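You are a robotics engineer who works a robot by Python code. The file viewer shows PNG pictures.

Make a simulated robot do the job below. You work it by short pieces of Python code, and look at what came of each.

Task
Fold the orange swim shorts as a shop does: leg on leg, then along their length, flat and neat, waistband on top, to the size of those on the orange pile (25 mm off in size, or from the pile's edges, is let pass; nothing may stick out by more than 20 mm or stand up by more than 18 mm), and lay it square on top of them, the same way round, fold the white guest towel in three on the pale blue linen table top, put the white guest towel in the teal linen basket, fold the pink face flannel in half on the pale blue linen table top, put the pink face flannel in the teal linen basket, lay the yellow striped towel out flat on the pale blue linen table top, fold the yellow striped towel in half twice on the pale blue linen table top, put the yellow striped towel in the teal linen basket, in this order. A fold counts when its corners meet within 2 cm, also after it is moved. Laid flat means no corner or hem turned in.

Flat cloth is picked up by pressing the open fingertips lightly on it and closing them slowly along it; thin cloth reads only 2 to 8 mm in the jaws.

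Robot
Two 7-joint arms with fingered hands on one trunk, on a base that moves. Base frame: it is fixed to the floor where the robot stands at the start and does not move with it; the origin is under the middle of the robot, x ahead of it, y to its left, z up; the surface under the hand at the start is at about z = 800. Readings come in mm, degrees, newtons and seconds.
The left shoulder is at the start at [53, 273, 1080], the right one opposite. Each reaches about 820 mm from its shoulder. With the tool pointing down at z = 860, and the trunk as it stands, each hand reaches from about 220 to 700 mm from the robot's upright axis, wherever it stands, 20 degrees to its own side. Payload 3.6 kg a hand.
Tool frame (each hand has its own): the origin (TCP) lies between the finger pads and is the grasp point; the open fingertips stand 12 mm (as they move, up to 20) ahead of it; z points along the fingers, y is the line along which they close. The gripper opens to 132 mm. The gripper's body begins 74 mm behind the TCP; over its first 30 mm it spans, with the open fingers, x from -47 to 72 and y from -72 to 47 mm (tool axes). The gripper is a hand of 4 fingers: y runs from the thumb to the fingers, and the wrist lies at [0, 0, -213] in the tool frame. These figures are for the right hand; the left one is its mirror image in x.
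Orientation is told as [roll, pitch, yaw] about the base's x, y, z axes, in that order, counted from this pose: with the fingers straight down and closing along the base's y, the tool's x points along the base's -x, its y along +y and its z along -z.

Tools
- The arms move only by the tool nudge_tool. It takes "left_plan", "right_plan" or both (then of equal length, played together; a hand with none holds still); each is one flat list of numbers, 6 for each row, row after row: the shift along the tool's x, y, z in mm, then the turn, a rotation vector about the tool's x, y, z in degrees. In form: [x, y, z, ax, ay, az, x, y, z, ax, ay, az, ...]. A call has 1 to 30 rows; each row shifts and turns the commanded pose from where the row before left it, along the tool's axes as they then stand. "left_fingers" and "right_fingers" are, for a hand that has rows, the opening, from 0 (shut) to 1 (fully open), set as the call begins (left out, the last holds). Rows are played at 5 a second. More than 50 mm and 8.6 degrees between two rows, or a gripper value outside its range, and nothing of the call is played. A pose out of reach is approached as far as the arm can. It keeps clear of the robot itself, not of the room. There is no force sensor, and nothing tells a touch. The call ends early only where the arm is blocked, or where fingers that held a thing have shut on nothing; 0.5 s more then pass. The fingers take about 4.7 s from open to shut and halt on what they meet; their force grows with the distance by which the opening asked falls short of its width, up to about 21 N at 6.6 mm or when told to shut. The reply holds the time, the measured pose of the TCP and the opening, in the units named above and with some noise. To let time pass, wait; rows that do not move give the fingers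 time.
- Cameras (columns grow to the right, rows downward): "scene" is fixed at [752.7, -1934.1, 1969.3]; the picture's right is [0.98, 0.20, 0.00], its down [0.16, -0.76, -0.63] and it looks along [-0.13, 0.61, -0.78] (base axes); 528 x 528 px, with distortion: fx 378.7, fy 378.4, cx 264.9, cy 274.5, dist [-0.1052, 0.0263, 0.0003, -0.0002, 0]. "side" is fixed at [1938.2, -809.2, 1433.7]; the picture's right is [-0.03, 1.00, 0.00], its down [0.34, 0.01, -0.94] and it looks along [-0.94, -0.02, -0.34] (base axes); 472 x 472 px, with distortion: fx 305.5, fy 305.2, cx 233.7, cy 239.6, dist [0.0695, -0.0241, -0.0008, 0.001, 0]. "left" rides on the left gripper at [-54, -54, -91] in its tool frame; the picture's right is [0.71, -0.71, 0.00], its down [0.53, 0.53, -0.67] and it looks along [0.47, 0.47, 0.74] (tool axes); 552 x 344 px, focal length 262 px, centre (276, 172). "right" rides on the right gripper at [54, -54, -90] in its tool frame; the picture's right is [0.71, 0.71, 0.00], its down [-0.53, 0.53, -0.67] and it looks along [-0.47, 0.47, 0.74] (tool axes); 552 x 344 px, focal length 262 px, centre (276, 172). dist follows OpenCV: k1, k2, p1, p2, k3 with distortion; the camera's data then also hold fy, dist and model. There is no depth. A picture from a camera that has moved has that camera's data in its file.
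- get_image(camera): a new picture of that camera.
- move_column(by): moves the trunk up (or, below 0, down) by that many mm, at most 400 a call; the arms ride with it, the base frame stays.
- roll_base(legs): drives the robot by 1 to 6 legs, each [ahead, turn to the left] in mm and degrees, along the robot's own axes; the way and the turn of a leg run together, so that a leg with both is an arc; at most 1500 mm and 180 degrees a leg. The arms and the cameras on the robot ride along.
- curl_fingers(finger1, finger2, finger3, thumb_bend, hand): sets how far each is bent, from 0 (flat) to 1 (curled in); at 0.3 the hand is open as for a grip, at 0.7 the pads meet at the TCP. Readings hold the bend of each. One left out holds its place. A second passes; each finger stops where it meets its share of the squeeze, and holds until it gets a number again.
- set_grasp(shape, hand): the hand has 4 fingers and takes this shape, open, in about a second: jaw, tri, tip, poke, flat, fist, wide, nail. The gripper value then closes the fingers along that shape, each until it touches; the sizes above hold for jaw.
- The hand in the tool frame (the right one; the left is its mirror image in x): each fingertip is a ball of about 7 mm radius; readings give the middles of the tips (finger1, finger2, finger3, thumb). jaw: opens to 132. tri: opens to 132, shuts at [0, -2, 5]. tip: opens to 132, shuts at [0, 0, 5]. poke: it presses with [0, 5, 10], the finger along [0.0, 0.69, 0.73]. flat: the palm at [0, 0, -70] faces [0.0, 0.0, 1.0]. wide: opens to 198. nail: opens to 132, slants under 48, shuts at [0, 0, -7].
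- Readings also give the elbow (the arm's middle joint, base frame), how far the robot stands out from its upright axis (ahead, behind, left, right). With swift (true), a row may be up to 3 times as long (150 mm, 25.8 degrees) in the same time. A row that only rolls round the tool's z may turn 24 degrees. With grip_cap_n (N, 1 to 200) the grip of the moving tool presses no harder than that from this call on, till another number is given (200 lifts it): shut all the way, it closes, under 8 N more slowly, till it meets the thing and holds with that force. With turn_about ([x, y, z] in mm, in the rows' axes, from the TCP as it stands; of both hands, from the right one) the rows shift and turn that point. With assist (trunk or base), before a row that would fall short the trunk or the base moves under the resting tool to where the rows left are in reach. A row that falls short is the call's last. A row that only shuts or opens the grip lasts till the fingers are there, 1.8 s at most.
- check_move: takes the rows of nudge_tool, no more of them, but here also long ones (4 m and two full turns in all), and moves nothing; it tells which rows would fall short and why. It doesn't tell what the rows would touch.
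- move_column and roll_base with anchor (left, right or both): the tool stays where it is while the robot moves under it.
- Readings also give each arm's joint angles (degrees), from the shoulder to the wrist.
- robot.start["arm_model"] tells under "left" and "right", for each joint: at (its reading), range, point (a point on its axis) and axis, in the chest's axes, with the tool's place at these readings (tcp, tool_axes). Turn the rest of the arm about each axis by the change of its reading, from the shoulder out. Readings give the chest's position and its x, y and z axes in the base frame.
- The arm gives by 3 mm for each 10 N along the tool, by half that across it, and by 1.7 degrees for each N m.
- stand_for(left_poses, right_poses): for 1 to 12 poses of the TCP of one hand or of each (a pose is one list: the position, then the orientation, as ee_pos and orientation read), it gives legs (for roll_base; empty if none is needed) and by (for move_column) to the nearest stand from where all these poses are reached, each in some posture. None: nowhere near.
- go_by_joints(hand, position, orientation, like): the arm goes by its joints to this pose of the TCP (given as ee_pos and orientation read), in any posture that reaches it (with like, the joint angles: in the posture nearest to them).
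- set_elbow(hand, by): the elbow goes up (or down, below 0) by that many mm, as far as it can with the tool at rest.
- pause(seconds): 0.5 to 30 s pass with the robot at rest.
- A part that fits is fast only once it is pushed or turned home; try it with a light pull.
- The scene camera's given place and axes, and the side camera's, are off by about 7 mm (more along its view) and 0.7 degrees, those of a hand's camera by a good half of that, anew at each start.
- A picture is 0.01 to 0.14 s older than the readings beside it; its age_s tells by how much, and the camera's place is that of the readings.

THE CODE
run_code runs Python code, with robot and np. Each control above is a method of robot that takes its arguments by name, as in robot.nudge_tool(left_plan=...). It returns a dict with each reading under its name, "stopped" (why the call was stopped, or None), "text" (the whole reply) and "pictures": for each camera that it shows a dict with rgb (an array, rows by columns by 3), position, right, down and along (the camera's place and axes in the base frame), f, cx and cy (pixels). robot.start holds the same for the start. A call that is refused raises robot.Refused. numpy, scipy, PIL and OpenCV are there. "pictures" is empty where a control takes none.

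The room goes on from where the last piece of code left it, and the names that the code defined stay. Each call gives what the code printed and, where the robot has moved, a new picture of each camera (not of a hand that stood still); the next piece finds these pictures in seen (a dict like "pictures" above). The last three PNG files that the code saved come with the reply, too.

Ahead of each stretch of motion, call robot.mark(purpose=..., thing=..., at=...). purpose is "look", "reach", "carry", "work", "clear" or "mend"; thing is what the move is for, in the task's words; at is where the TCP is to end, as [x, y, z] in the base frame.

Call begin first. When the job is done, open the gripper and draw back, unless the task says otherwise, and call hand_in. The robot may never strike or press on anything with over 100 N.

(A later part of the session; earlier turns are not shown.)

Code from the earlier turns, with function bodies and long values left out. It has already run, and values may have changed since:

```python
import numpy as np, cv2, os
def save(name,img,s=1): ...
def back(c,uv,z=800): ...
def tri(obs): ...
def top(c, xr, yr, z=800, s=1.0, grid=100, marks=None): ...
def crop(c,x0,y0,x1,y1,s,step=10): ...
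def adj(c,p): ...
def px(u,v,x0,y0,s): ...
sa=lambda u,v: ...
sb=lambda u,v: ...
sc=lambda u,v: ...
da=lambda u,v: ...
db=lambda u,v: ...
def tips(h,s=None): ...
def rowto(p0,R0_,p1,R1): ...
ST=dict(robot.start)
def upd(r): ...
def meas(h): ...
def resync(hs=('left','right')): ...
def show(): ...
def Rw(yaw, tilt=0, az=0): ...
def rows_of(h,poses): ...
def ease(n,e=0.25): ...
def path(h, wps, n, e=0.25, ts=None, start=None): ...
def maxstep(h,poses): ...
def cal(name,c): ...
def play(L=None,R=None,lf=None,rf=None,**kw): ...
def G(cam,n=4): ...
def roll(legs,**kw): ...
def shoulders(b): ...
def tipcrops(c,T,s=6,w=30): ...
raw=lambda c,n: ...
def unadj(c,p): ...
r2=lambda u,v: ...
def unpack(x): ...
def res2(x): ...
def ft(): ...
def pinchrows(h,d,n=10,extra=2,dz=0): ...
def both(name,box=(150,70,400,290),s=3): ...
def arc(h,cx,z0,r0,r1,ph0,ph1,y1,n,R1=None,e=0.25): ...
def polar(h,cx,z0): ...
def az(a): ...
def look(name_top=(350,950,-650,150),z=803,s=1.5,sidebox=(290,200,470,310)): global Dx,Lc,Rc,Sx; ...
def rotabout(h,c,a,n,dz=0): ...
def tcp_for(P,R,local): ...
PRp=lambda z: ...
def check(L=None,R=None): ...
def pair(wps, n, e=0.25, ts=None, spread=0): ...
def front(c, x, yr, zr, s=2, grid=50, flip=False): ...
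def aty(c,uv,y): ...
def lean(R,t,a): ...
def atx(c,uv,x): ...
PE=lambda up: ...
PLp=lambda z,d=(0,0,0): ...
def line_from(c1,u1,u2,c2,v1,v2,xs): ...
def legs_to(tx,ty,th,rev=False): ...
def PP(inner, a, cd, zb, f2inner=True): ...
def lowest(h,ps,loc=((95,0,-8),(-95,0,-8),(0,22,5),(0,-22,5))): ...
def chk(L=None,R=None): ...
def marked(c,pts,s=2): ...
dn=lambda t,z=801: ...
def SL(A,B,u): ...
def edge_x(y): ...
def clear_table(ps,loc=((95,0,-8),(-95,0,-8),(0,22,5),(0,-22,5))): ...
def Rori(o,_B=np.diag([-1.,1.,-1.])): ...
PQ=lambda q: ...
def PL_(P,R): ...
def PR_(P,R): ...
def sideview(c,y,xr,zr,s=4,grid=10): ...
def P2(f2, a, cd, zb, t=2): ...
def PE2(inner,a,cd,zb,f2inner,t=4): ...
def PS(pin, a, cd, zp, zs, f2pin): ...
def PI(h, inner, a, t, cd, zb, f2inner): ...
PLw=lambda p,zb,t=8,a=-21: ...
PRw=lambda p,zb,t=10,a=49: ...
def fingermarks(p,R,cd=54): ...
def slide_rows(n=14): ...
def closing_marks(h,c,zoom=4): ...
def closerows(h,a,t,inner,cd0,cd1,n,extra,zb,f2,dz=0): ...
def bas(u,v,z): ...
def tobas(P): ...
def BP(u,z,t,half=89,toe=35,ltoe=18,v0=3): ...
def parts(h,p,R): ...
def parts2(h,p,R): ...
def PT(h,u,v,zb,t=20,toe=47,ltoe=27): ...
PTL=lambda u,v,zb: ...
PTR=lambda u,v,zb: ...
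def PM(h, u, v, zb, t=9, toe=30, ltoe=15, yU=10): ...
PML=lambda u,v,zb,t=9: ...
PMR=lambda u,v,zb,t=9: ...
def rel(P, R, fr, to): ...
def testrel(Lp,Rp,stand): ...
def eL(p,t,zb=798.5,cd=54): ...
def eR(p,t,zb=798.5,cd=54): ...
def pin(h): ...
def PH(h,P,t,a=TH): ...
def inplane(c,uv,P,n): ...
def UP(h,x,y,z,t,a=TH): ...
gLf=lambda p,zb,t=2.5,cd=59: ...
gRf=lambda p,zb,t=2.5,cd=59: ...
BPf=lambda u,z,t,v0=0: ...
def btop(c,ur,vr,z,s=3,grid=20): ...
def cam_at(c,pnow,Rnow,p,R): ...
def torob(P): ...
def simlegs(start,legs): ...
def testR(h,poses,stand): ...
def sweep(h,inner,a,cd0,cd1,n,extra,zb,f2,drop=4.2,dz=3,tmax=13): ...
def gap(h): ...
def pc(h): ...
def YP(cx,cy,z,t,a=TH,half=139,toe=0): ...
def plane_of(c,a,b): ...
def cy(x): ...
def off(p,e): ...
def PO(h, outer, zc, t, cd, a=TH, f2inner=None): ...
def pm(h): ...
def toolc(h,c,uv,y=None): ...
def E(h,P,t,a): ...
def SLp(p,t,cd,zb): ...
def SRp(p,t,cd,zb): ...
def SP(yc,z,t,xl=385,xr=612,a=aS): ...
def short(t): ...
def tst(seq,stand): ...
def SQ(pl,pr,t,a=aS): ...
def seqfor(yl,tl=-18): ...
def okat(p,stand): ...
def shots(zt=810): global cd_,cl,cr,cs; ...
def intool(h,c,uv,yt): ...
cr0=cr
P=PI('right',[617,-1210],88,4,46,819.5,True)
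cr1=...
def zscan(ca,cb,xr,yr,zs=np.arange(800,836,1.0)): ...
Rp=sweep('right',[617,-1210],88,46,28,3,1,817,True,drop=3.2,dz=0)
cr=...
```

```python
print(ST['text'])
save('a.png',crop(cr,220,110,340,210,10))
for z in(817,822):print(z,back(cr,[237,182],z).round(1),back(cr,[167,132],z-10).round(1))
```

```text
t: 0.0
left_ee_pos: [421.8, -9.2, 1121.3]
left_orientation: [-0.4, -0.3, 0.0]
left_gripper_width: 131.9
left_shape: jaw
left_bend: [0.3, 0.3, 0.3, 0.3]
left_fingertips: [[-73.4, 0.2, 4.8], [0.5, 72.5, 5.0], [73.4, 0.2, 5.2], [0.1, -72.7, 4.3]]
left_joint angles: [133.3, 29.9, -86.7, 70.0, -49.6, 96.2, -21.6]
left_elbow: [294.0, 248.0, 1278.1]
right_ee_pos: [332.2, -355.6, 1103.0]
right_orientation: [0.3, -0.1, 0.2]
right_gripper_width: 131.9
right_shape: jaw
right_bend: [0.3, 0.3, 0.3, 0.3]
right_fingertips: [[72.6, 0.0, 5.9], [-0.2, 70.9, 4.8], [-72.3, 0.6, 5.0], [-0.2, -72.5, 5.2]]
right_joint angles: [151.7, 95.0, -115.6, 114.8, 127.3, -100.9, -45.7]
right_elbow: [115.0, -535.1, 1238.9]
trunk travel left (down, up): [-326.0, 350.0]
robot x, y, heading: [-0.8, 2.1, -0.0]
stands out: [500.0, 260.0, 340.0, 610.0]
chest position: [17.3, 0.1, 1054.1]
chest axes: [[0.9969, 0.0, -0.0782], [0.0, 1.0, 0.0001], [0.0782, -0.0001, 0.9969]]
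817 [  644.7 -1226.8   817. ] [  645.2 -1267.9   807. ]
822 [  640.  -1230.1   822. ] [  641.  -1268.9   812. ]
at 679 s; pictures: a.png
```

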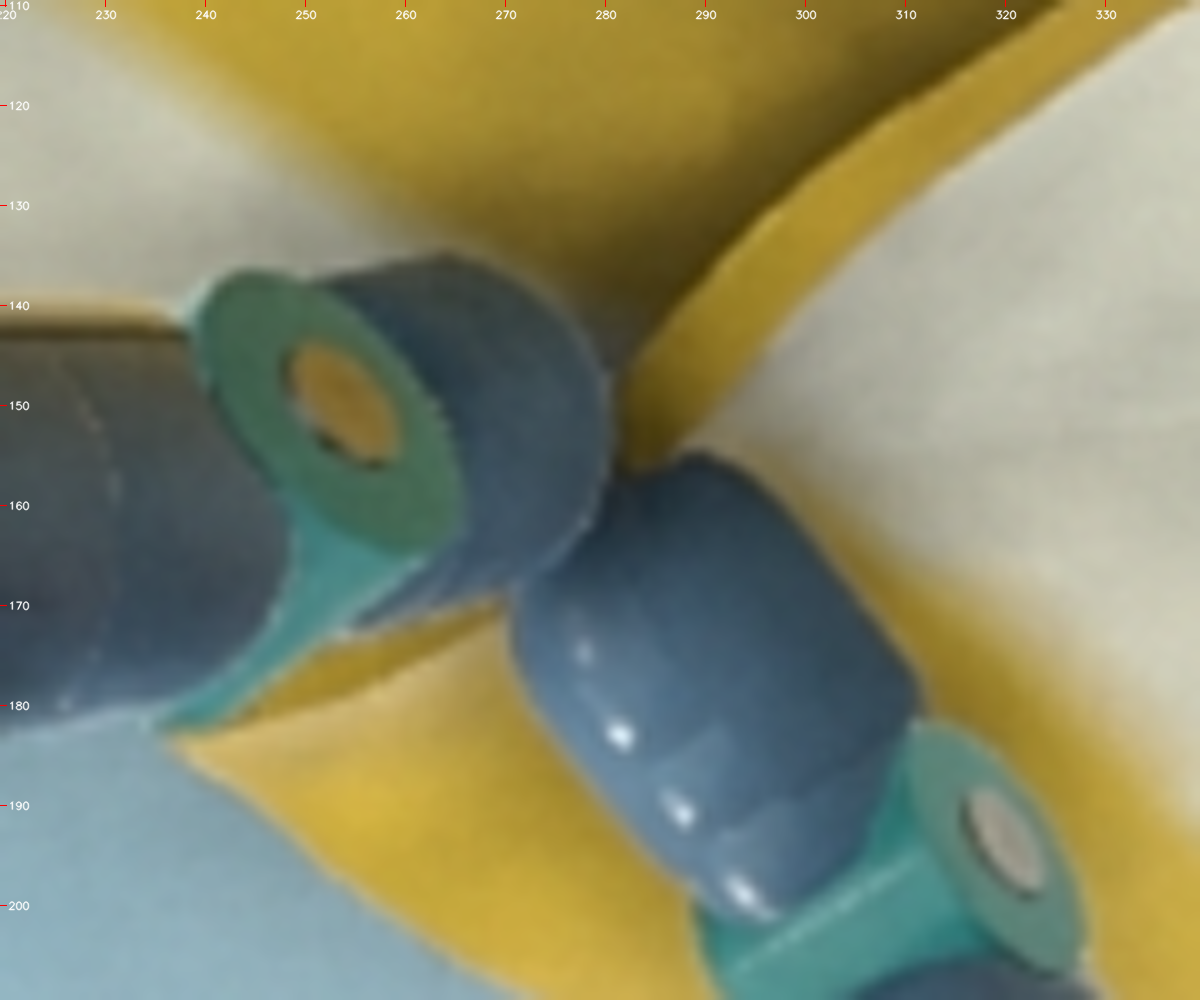

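```python
robot.mark(purpose='mend',thing='yellow striped towel',at=[615,-1200,825])
inn=[617,-1186]
P1=PI('right',[617,-1205],88,6,28,830,True);P2=PI('right',inn,88,5,61,831,True);P3=PI('right',inn,88,4.4,61,818,True)
Rp=[P1]+path('right',[P2],5,start=P1)+[P2]+path('right',[P3],3,start=P2)
if check(None,Rp):
    play(None,Rp,None,0.36)
    print(tips('right',ST).round(1),gap('right'),ST['right_fingertips'])
    cr2=cr;cr=G('right',6);cl=G('left',6)
    save('a.png',crop(cr,110,30,410,230,4))
    save('b.png',top(cr,(520,700),(-1300,-1140),820,4,10))
```

```text
right n 10 max step 14.1 0.6
right hand would fall short: row 10 (row 10: the arm would meet the other arm; short by 4.0 mm and 0.0 degrees; the last pose is in reach with the trunk moved by -50.0 mm; with assist the robot looks for a place from which the rows are in reach)
at 679 s; pictures: scene, side
```

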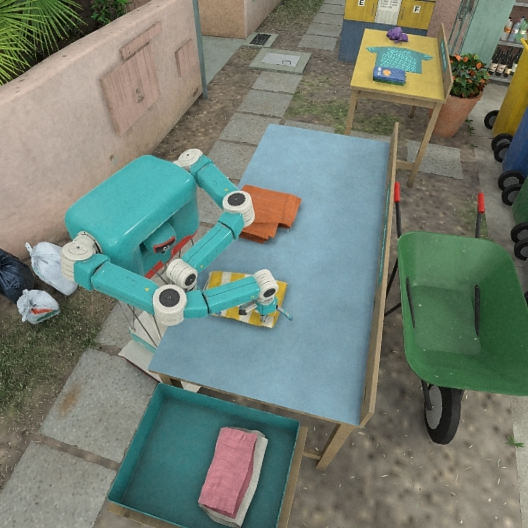

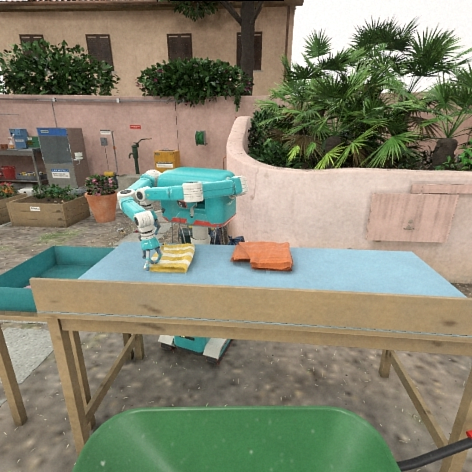

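```python
LW=SQ([380,-1205,885],[613,-1200,885],-2)[0]
Lp=path('left',[LW],len(Rp))
if check(Lp,Rp):
    play(Lp,Rp,None,0.36)
    print(tips('right',ST).round(1),gap('right'),ST['right_fingertips'])
    cr2=cr;cr=G('right',6);cl=G('left',6)
    save('a.png',crop(cr,110,30,410,230,4))
    save('b.png',top(cr,(520,700),(-1300,-1140),820,4,10))
```

```text
left n 10 max step 9.3 0.3
right n 10 max step 14.1 0.6
every row is in reach
[[  519.  -1216.2   837.4]
 [  617.1 -1187.4   824. ]
 [  710.3 -1222.7   836.7]
 [  614.3 -1248.4   819.2]] 61.2 [[95.8, 0.0, -10.3], [-1.1, 31.4, 5.8], [-95.6, 0.8, -9.2], [-0.6, -29.8, 5.8]]
at 682 s; pictures: scene, right, left, side, a.png, b.png
```

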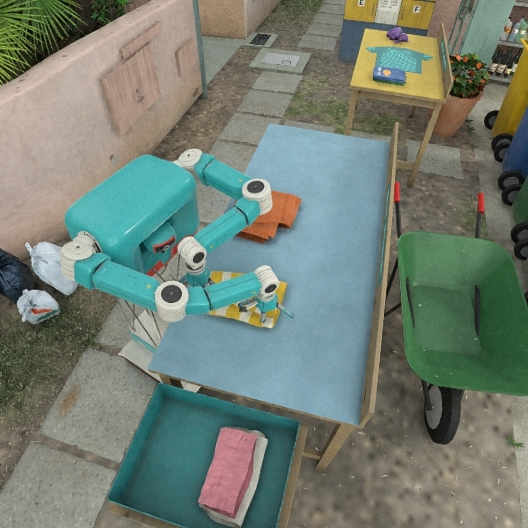

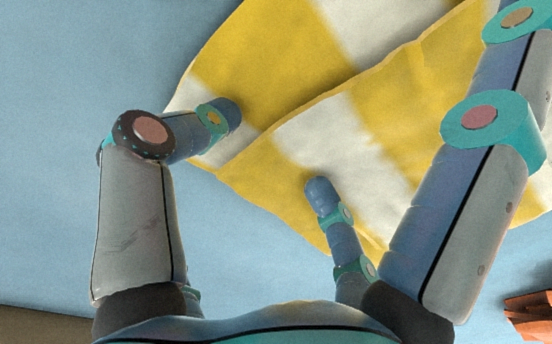

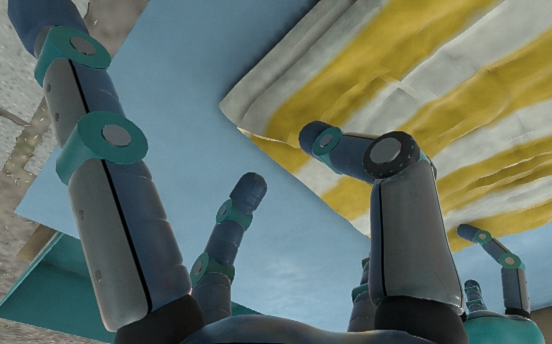

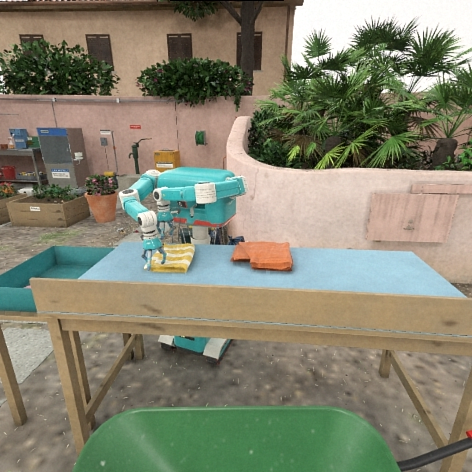

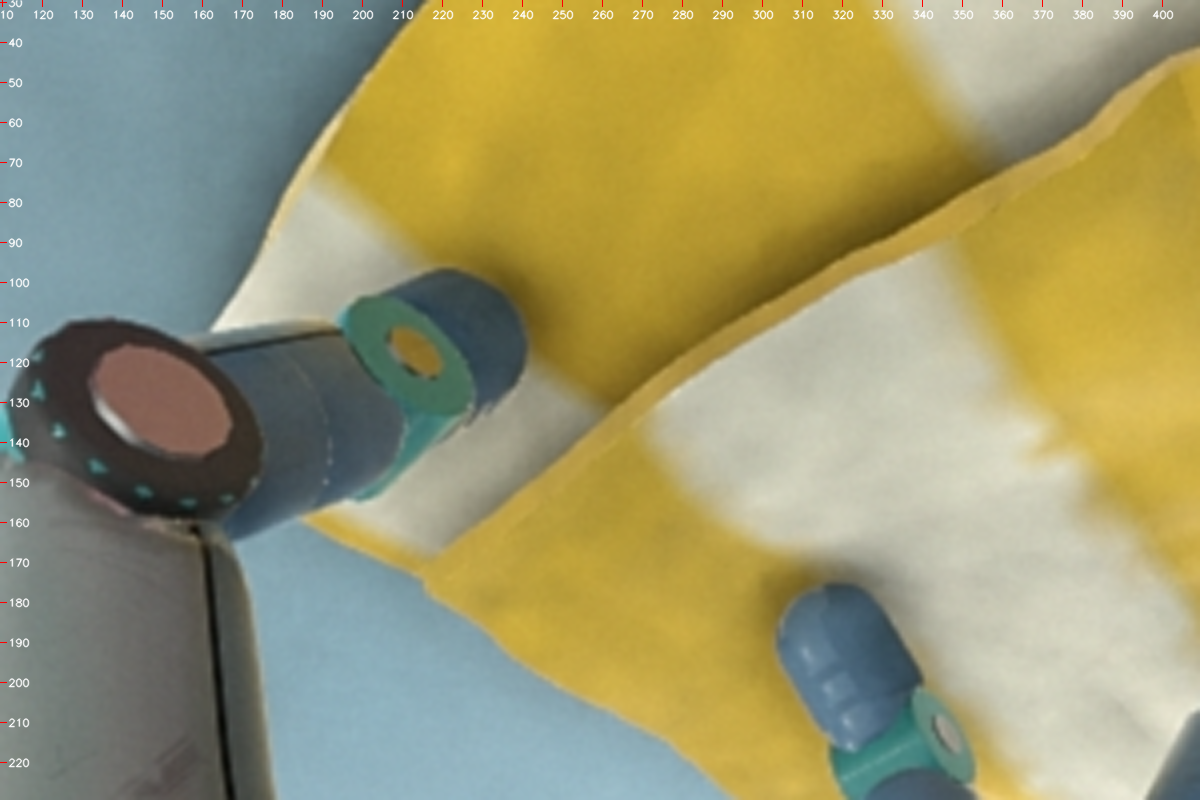

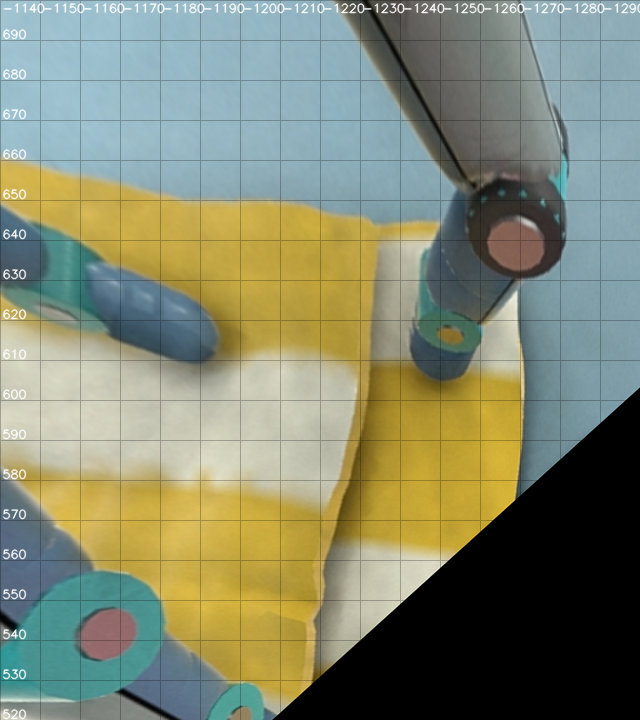

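```python
Rp=sweep('right',inn,88,61,19,7,3,818,True,drop=4.7,dz=0)
if check(None,Rp):
    play(None,Rp,None,0)
    print(tips('right',ST).round(1),gap('right'),ST['right_fingertips'])
    cr2=cr;cr=G('right',6);cl=G('left',6)
    save('a.png',crop(cr,110,30,410,250,4))
    save('b.png',crop(cl,400,170,552,320,6))
```

```text
right n 10 max step 3.0 2.2
every row is in reach
[[  528.6 -1194.9   829.1]
 [  615.9 -1186.9   824.5]
 [  701.3 -1201.8   830.2]
 [  616.1 -1204.8   820.4]] 18.4 [[87.4, 0.1, -1.8], [0.6, 9.9, 6.0], [-85.4, -0.3, -1.5], [-0.3, -8.5, 5.9]]
at 684 s; pictures: scene, right, side, a.png, b.png
```

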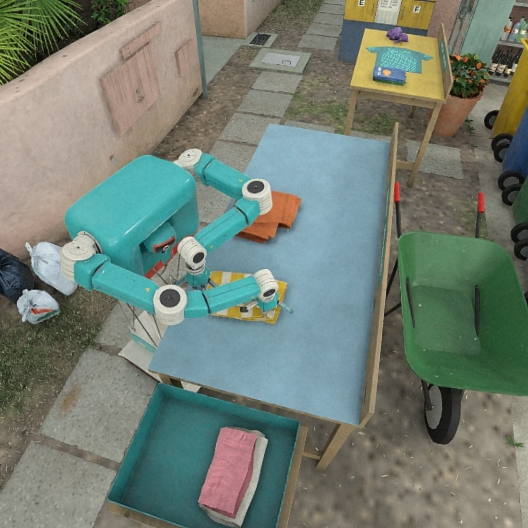

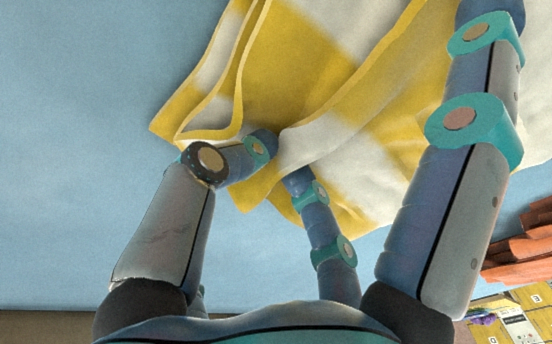

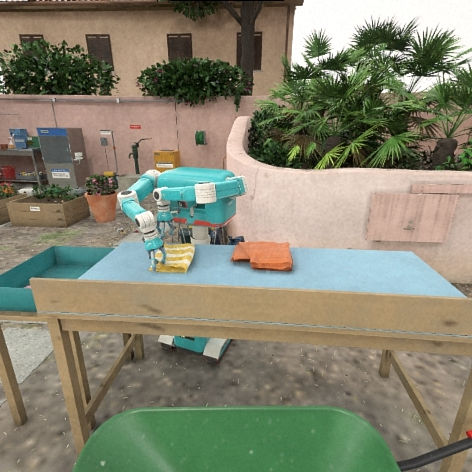

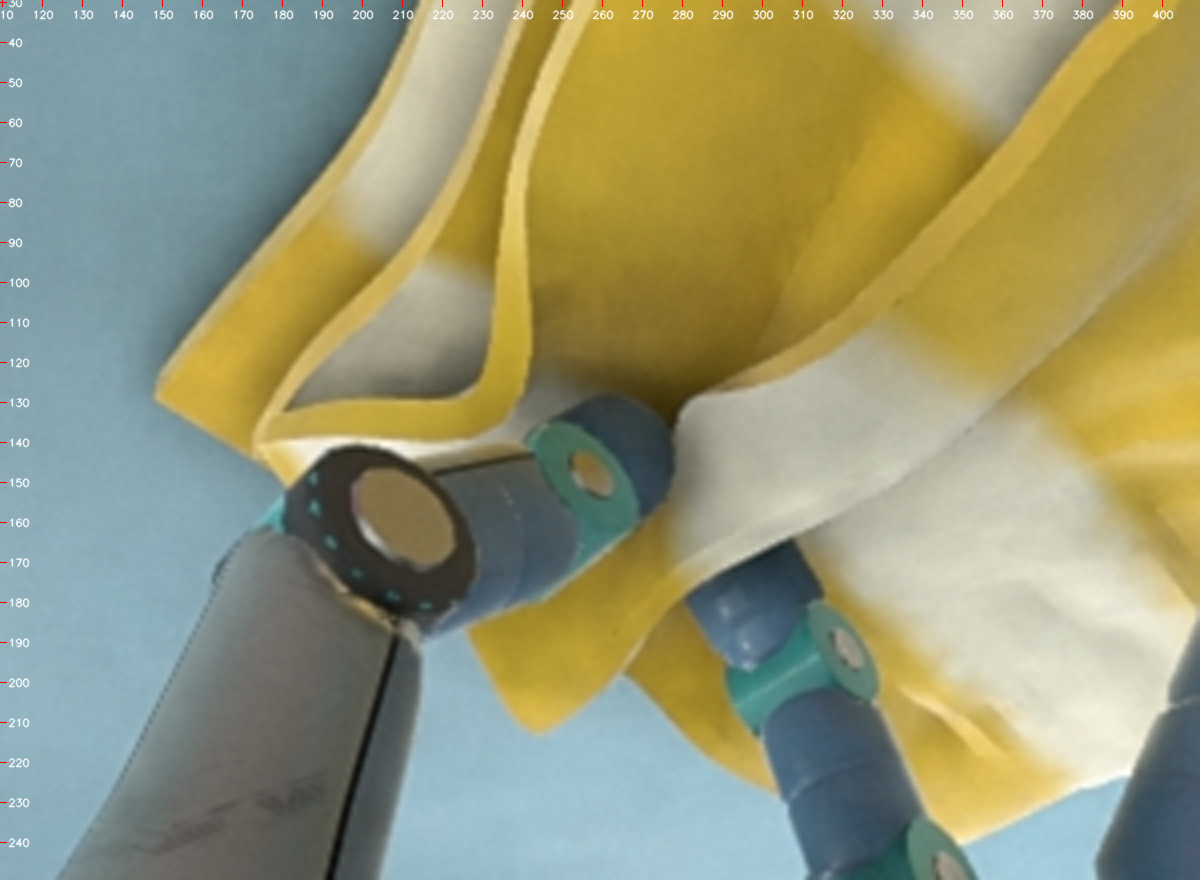

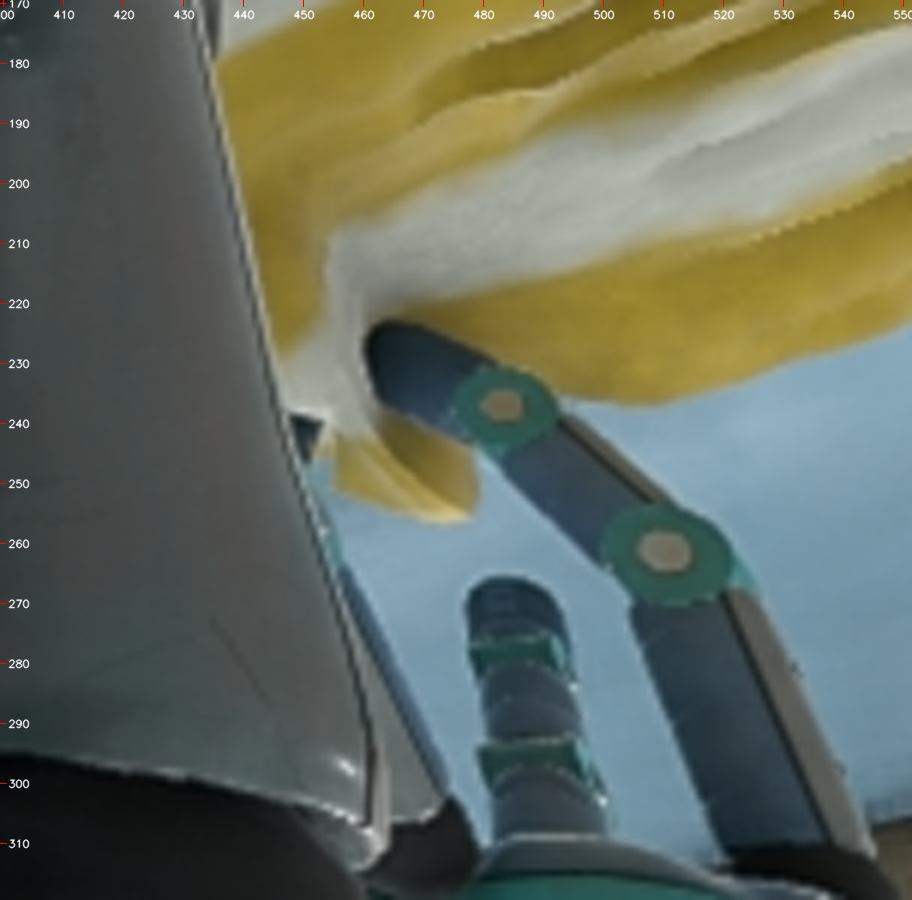

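```python
print('C1',back(cr,[148.5,128],801).round(1),'C2/C3',[back(cr,[173,140],z).round(1) for z in(808,815,822)])
print('C4?',tri([(cr,[244,212]),(cl,[476,255])]))
cd_=G('side',12);cs=G('scene',12)
save('a.png',np.hstack([crop(cd_,140,248,195,276,14,5),crop(cs,255,300,290,328,14,5)]))
save('b.png',top(cr,(500,700),(-1290,-1130),808,4,10))
```

```text
C1 [  651.1 -1244.5   801. ] C2/C3 [array([  645.5, -1234.4,   808. ]), array([  639., -1237.,   815.]), array([  632.6, -1239.6,   822. ])]
C4? (array([  656.35, -1185.67,   830.43]), [2.4, 2.4])
at 684 s; pictures: a.png, b.png
```

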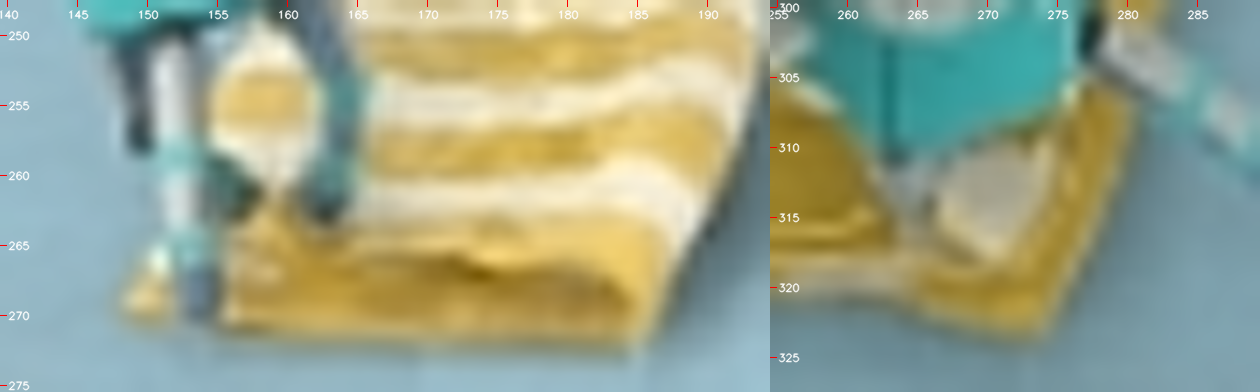

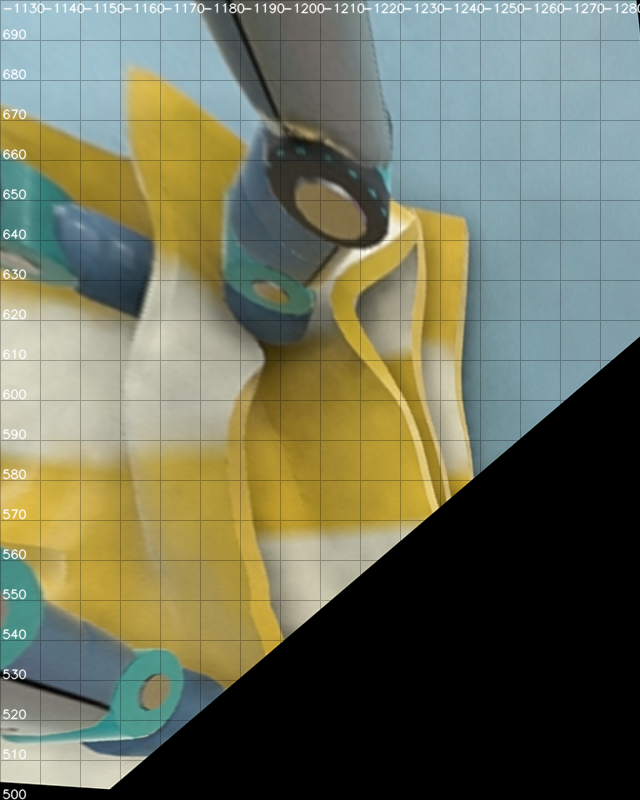

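```python
F=np.array(ST['right_fingertips']);kR=(F[1]+F[3])/2;print(kR,pc('right'),pm('right'))
robot.mark(purpose='mend',thing='yellow striped towel',at=[616,-1235,832])
p0=pc('right')
def RQ(P,t):return SQ([380,-1205,885],P,t)[1]
Rp=path('right',[RQ([p0[0],p0[1],p0[2]+9],-13),RQ([p0[0],p0[1]-8,840],-13)],5)
if check(None,Rp):
    play(None,Rp)
    print(pm('right'),gap('right'))
    cr2=cr;cr=G('right',6);cl=G('left',6);cd_=G('side',8)
    save('a.png',crop(cr,110,30,410,250,4))
    save('b.png',top(cr,(500,700),(-1290,-1130),808,4,10))
    save('c.png',crop(cd_,140,248,195,276,14,5))
```

```text
[0.15 0.7  5.95] [  616.56 -1194.35   822.09] [  615.98 -1195.86   822.47]
right n 5 max step 5.2 0.0
every row is in reach
[  615.57 -1203.95   839.77] 18.4
at 686 s; pictures: scene, right, side, a.png, b.png, c.png
```

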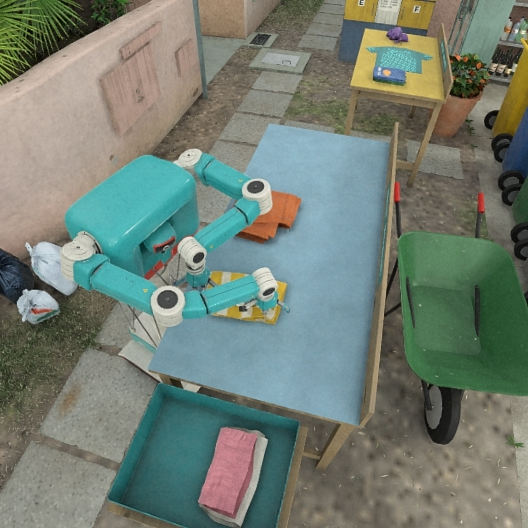

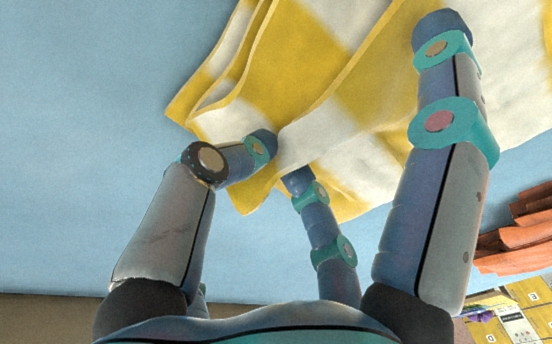

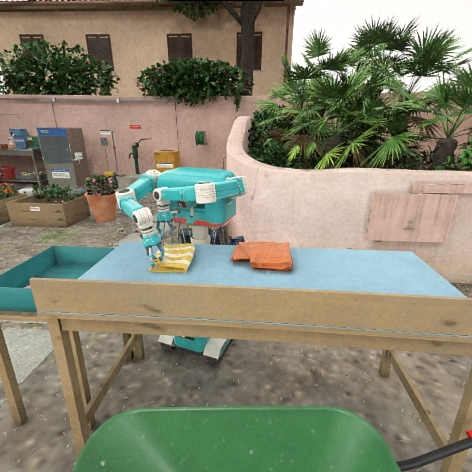

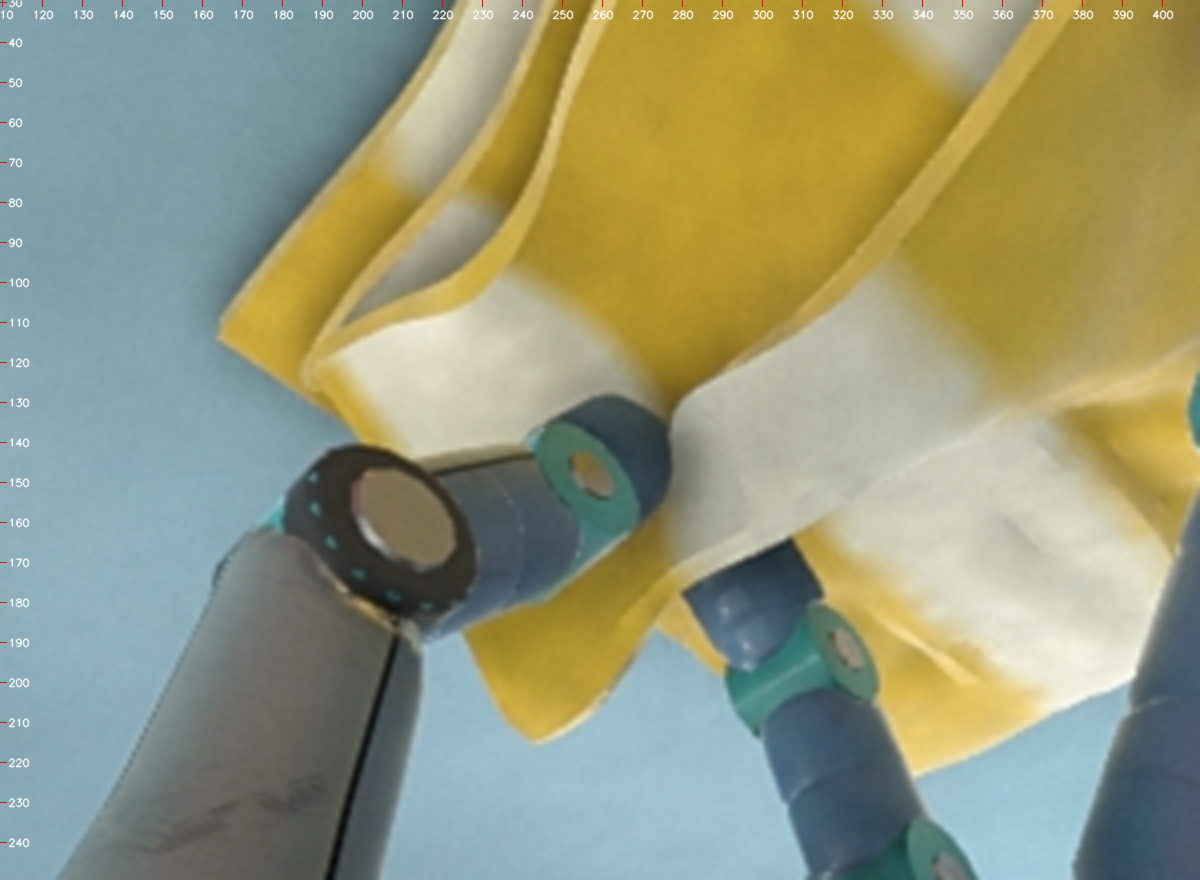

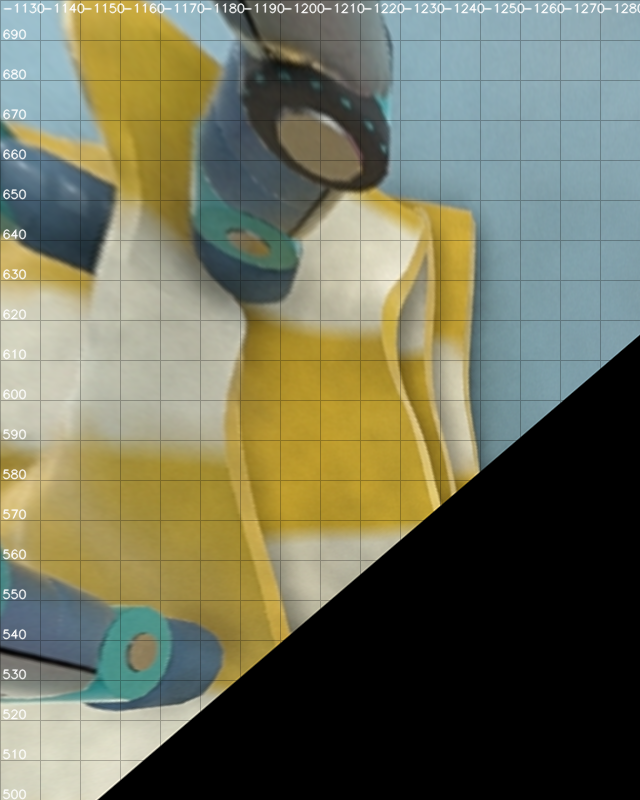

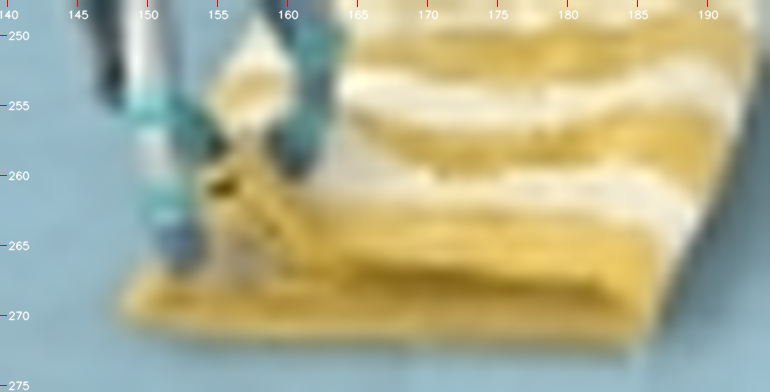

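```python
print('before C1',back(cr,[164.5,113],801).round(1),'C2',back(cr,[185,125],808).round(1),'C3',back(cr,[189,120],815).round(1))
Rp=path('right',[RQ([616.5,-1216,838],-13)],4)
if check(None,Rp):
    play(None,Rp)
    print(pm('right'),gap('right'))
    cr2=cr;cr=G('right',6);cl=G('left',6);cd_=G('side',8)
    save('a.png',crop(cr,110,30,410,250,4))
    save('b.png',np.hstack([top(cr2,(500,700),(-1290,-1130),808,4,10),top(cr,(500,700),(-1290,-1130),808,4,10)]))
    save('c.png',np.hstack([crop(cd_,140,248,195,276,14,5),crop(cl,400,170,552,268,4)]))
```

```text
before C1 [  652.  -1245.8   801. ] C2 [  647.7 -1235.9   808. ] C3 [  638.1 -1238.5   815. ]
right n 4 max step 3.9 0.0
every row is in reach
[  615.26 -1218.05   837.77] 18.4
at 687 s; pictures: scene, right, side, a.png, b.png, c.png
```

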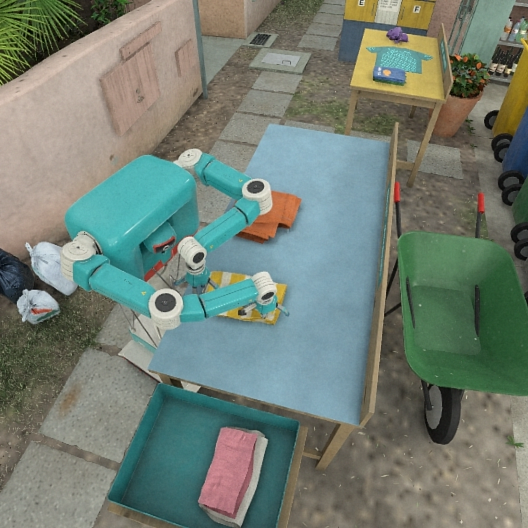

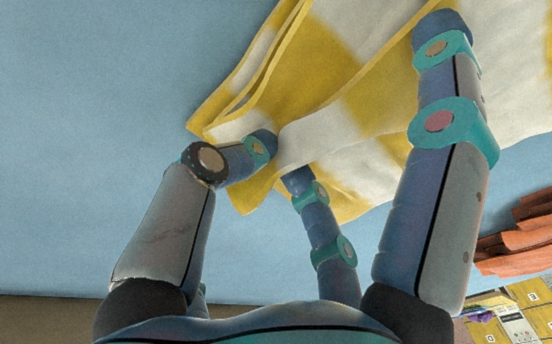

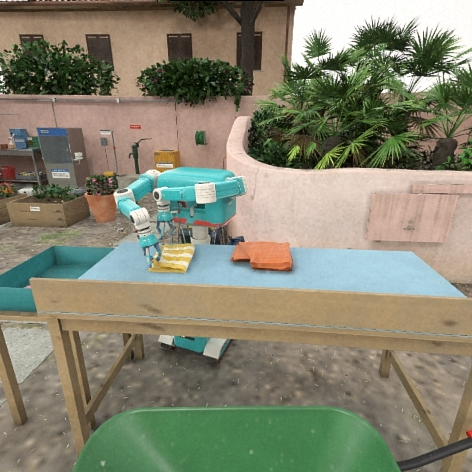

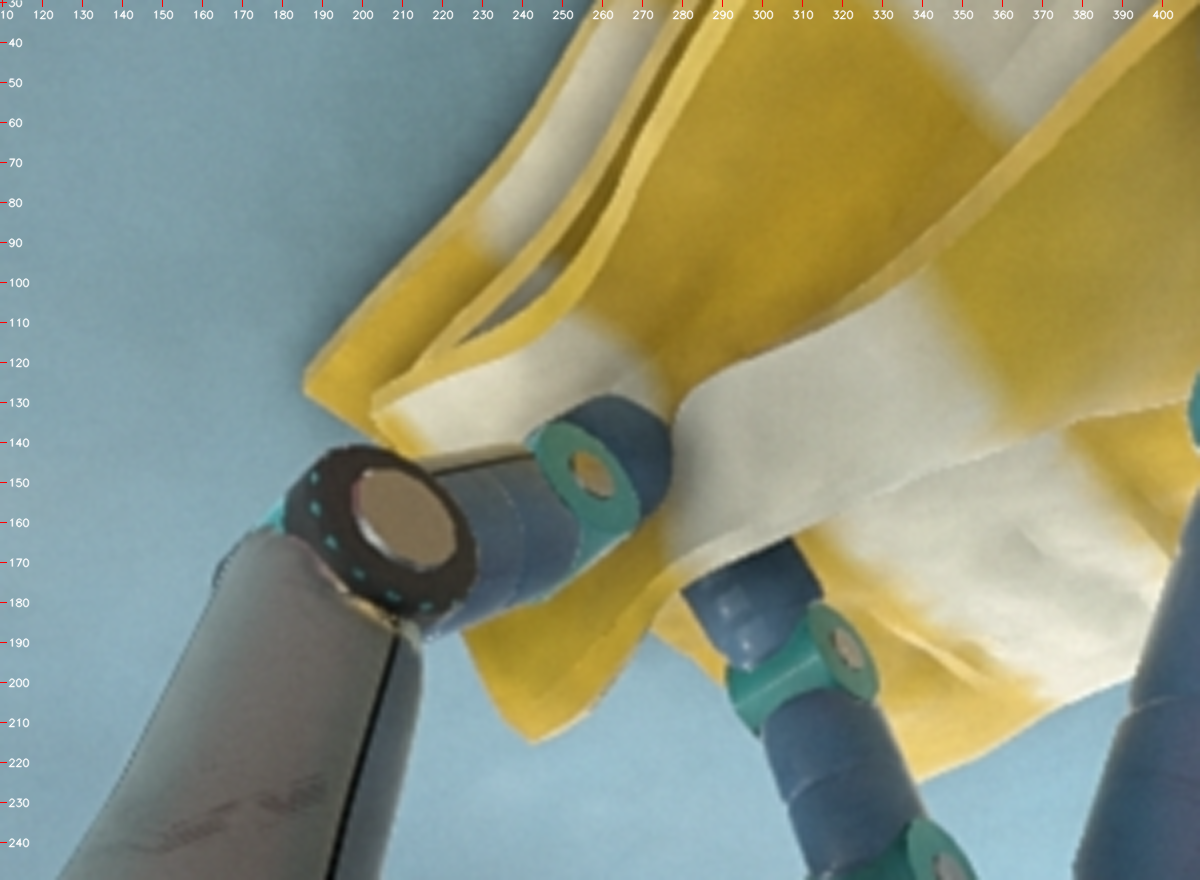

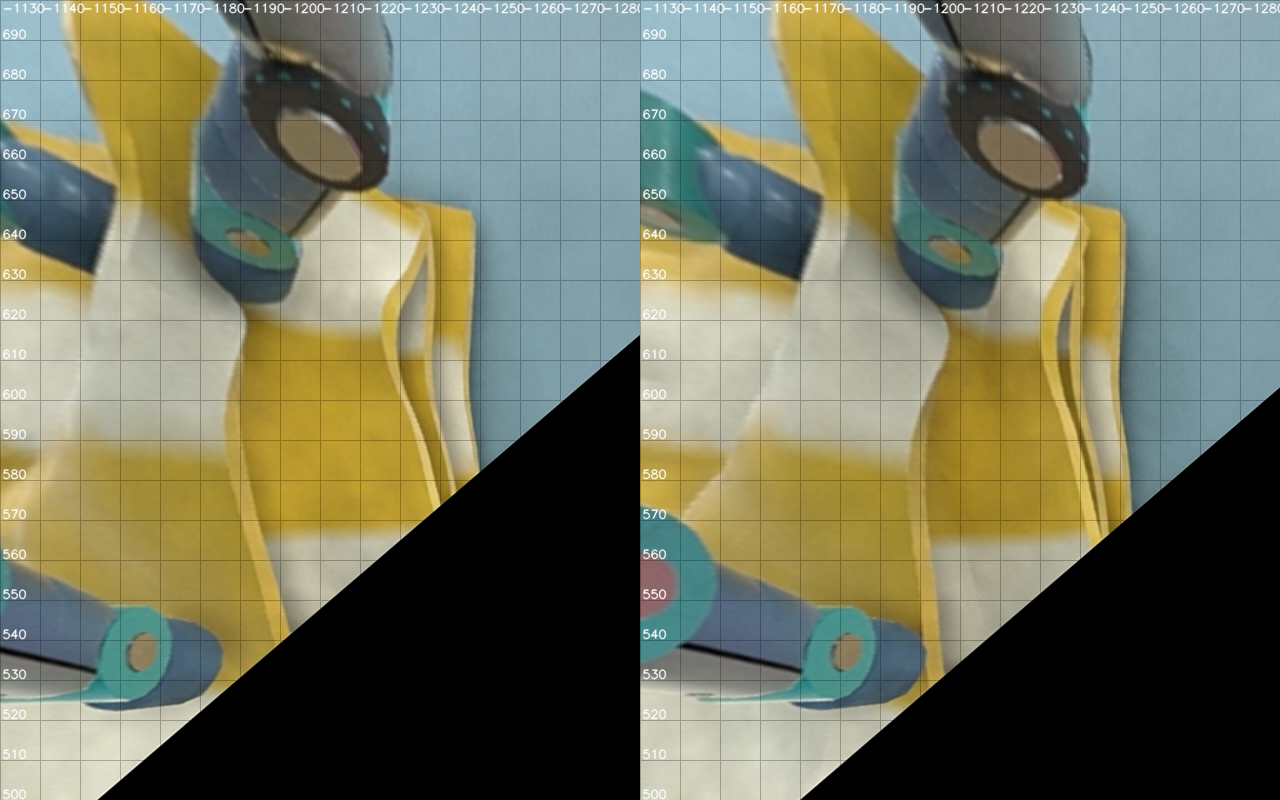

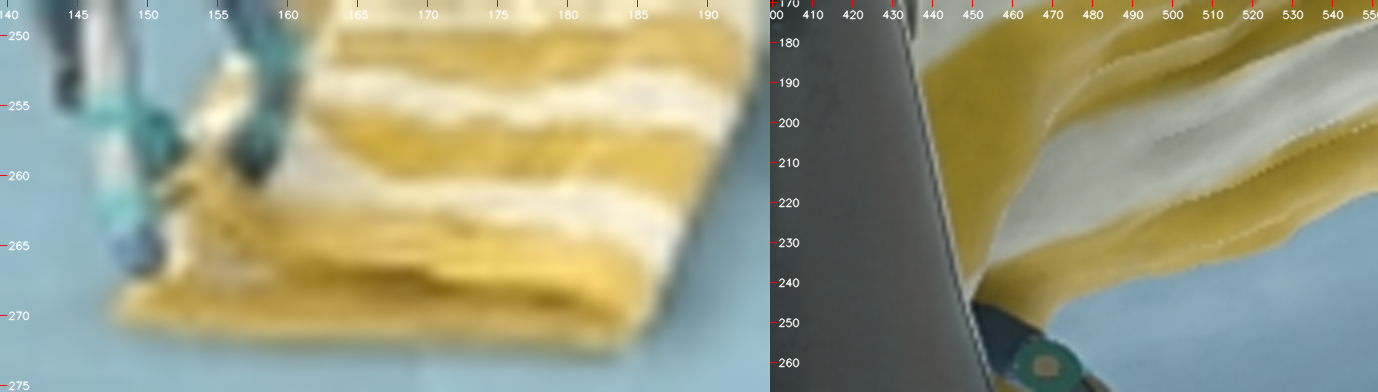

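```python
robot.mark(purpose='clear',thing='yellow striped towel',at=[612,-1275,885])
p0=RQ([616.5,-1216,838],-13)
Rp=[p0,RQ([616.5,-1218,839],-13)]+path('right',[RQ([616,-1240,848],-11),RQ([613,-1272,880],-7)],8,start=RQ([616.5,-1218,839],-13))
if check(None,Rp):
    play(None,Rp,None,0.245)
    print(pm('right'),gap('right'))
    cr2=cr;cr=G('right',6);cl=G('left',6);cd_=G('side',8);cs=G('scene',8)
    save('a.png',crop(cr,190,30,450,250,4))
    save('b.png',np.hstack([top(cr,(500,700),(-1290,-1130),812,4,10),top(cl,(330,700),(-1290,-1050),820,4*200/370,25)[:800]]))
    save('c.png',np.hstack([crop(cd_,140,238,198,276,14,5),crop(cs,255,295,293,333,14,5)]))
```

```text
right n 10 max step 10.3 0.9
every row is in reach
[  610.35 -1274.26   879.88] 45.6
at 690 s; pictures: scene, right, side, a.png, b.png, c.png
```

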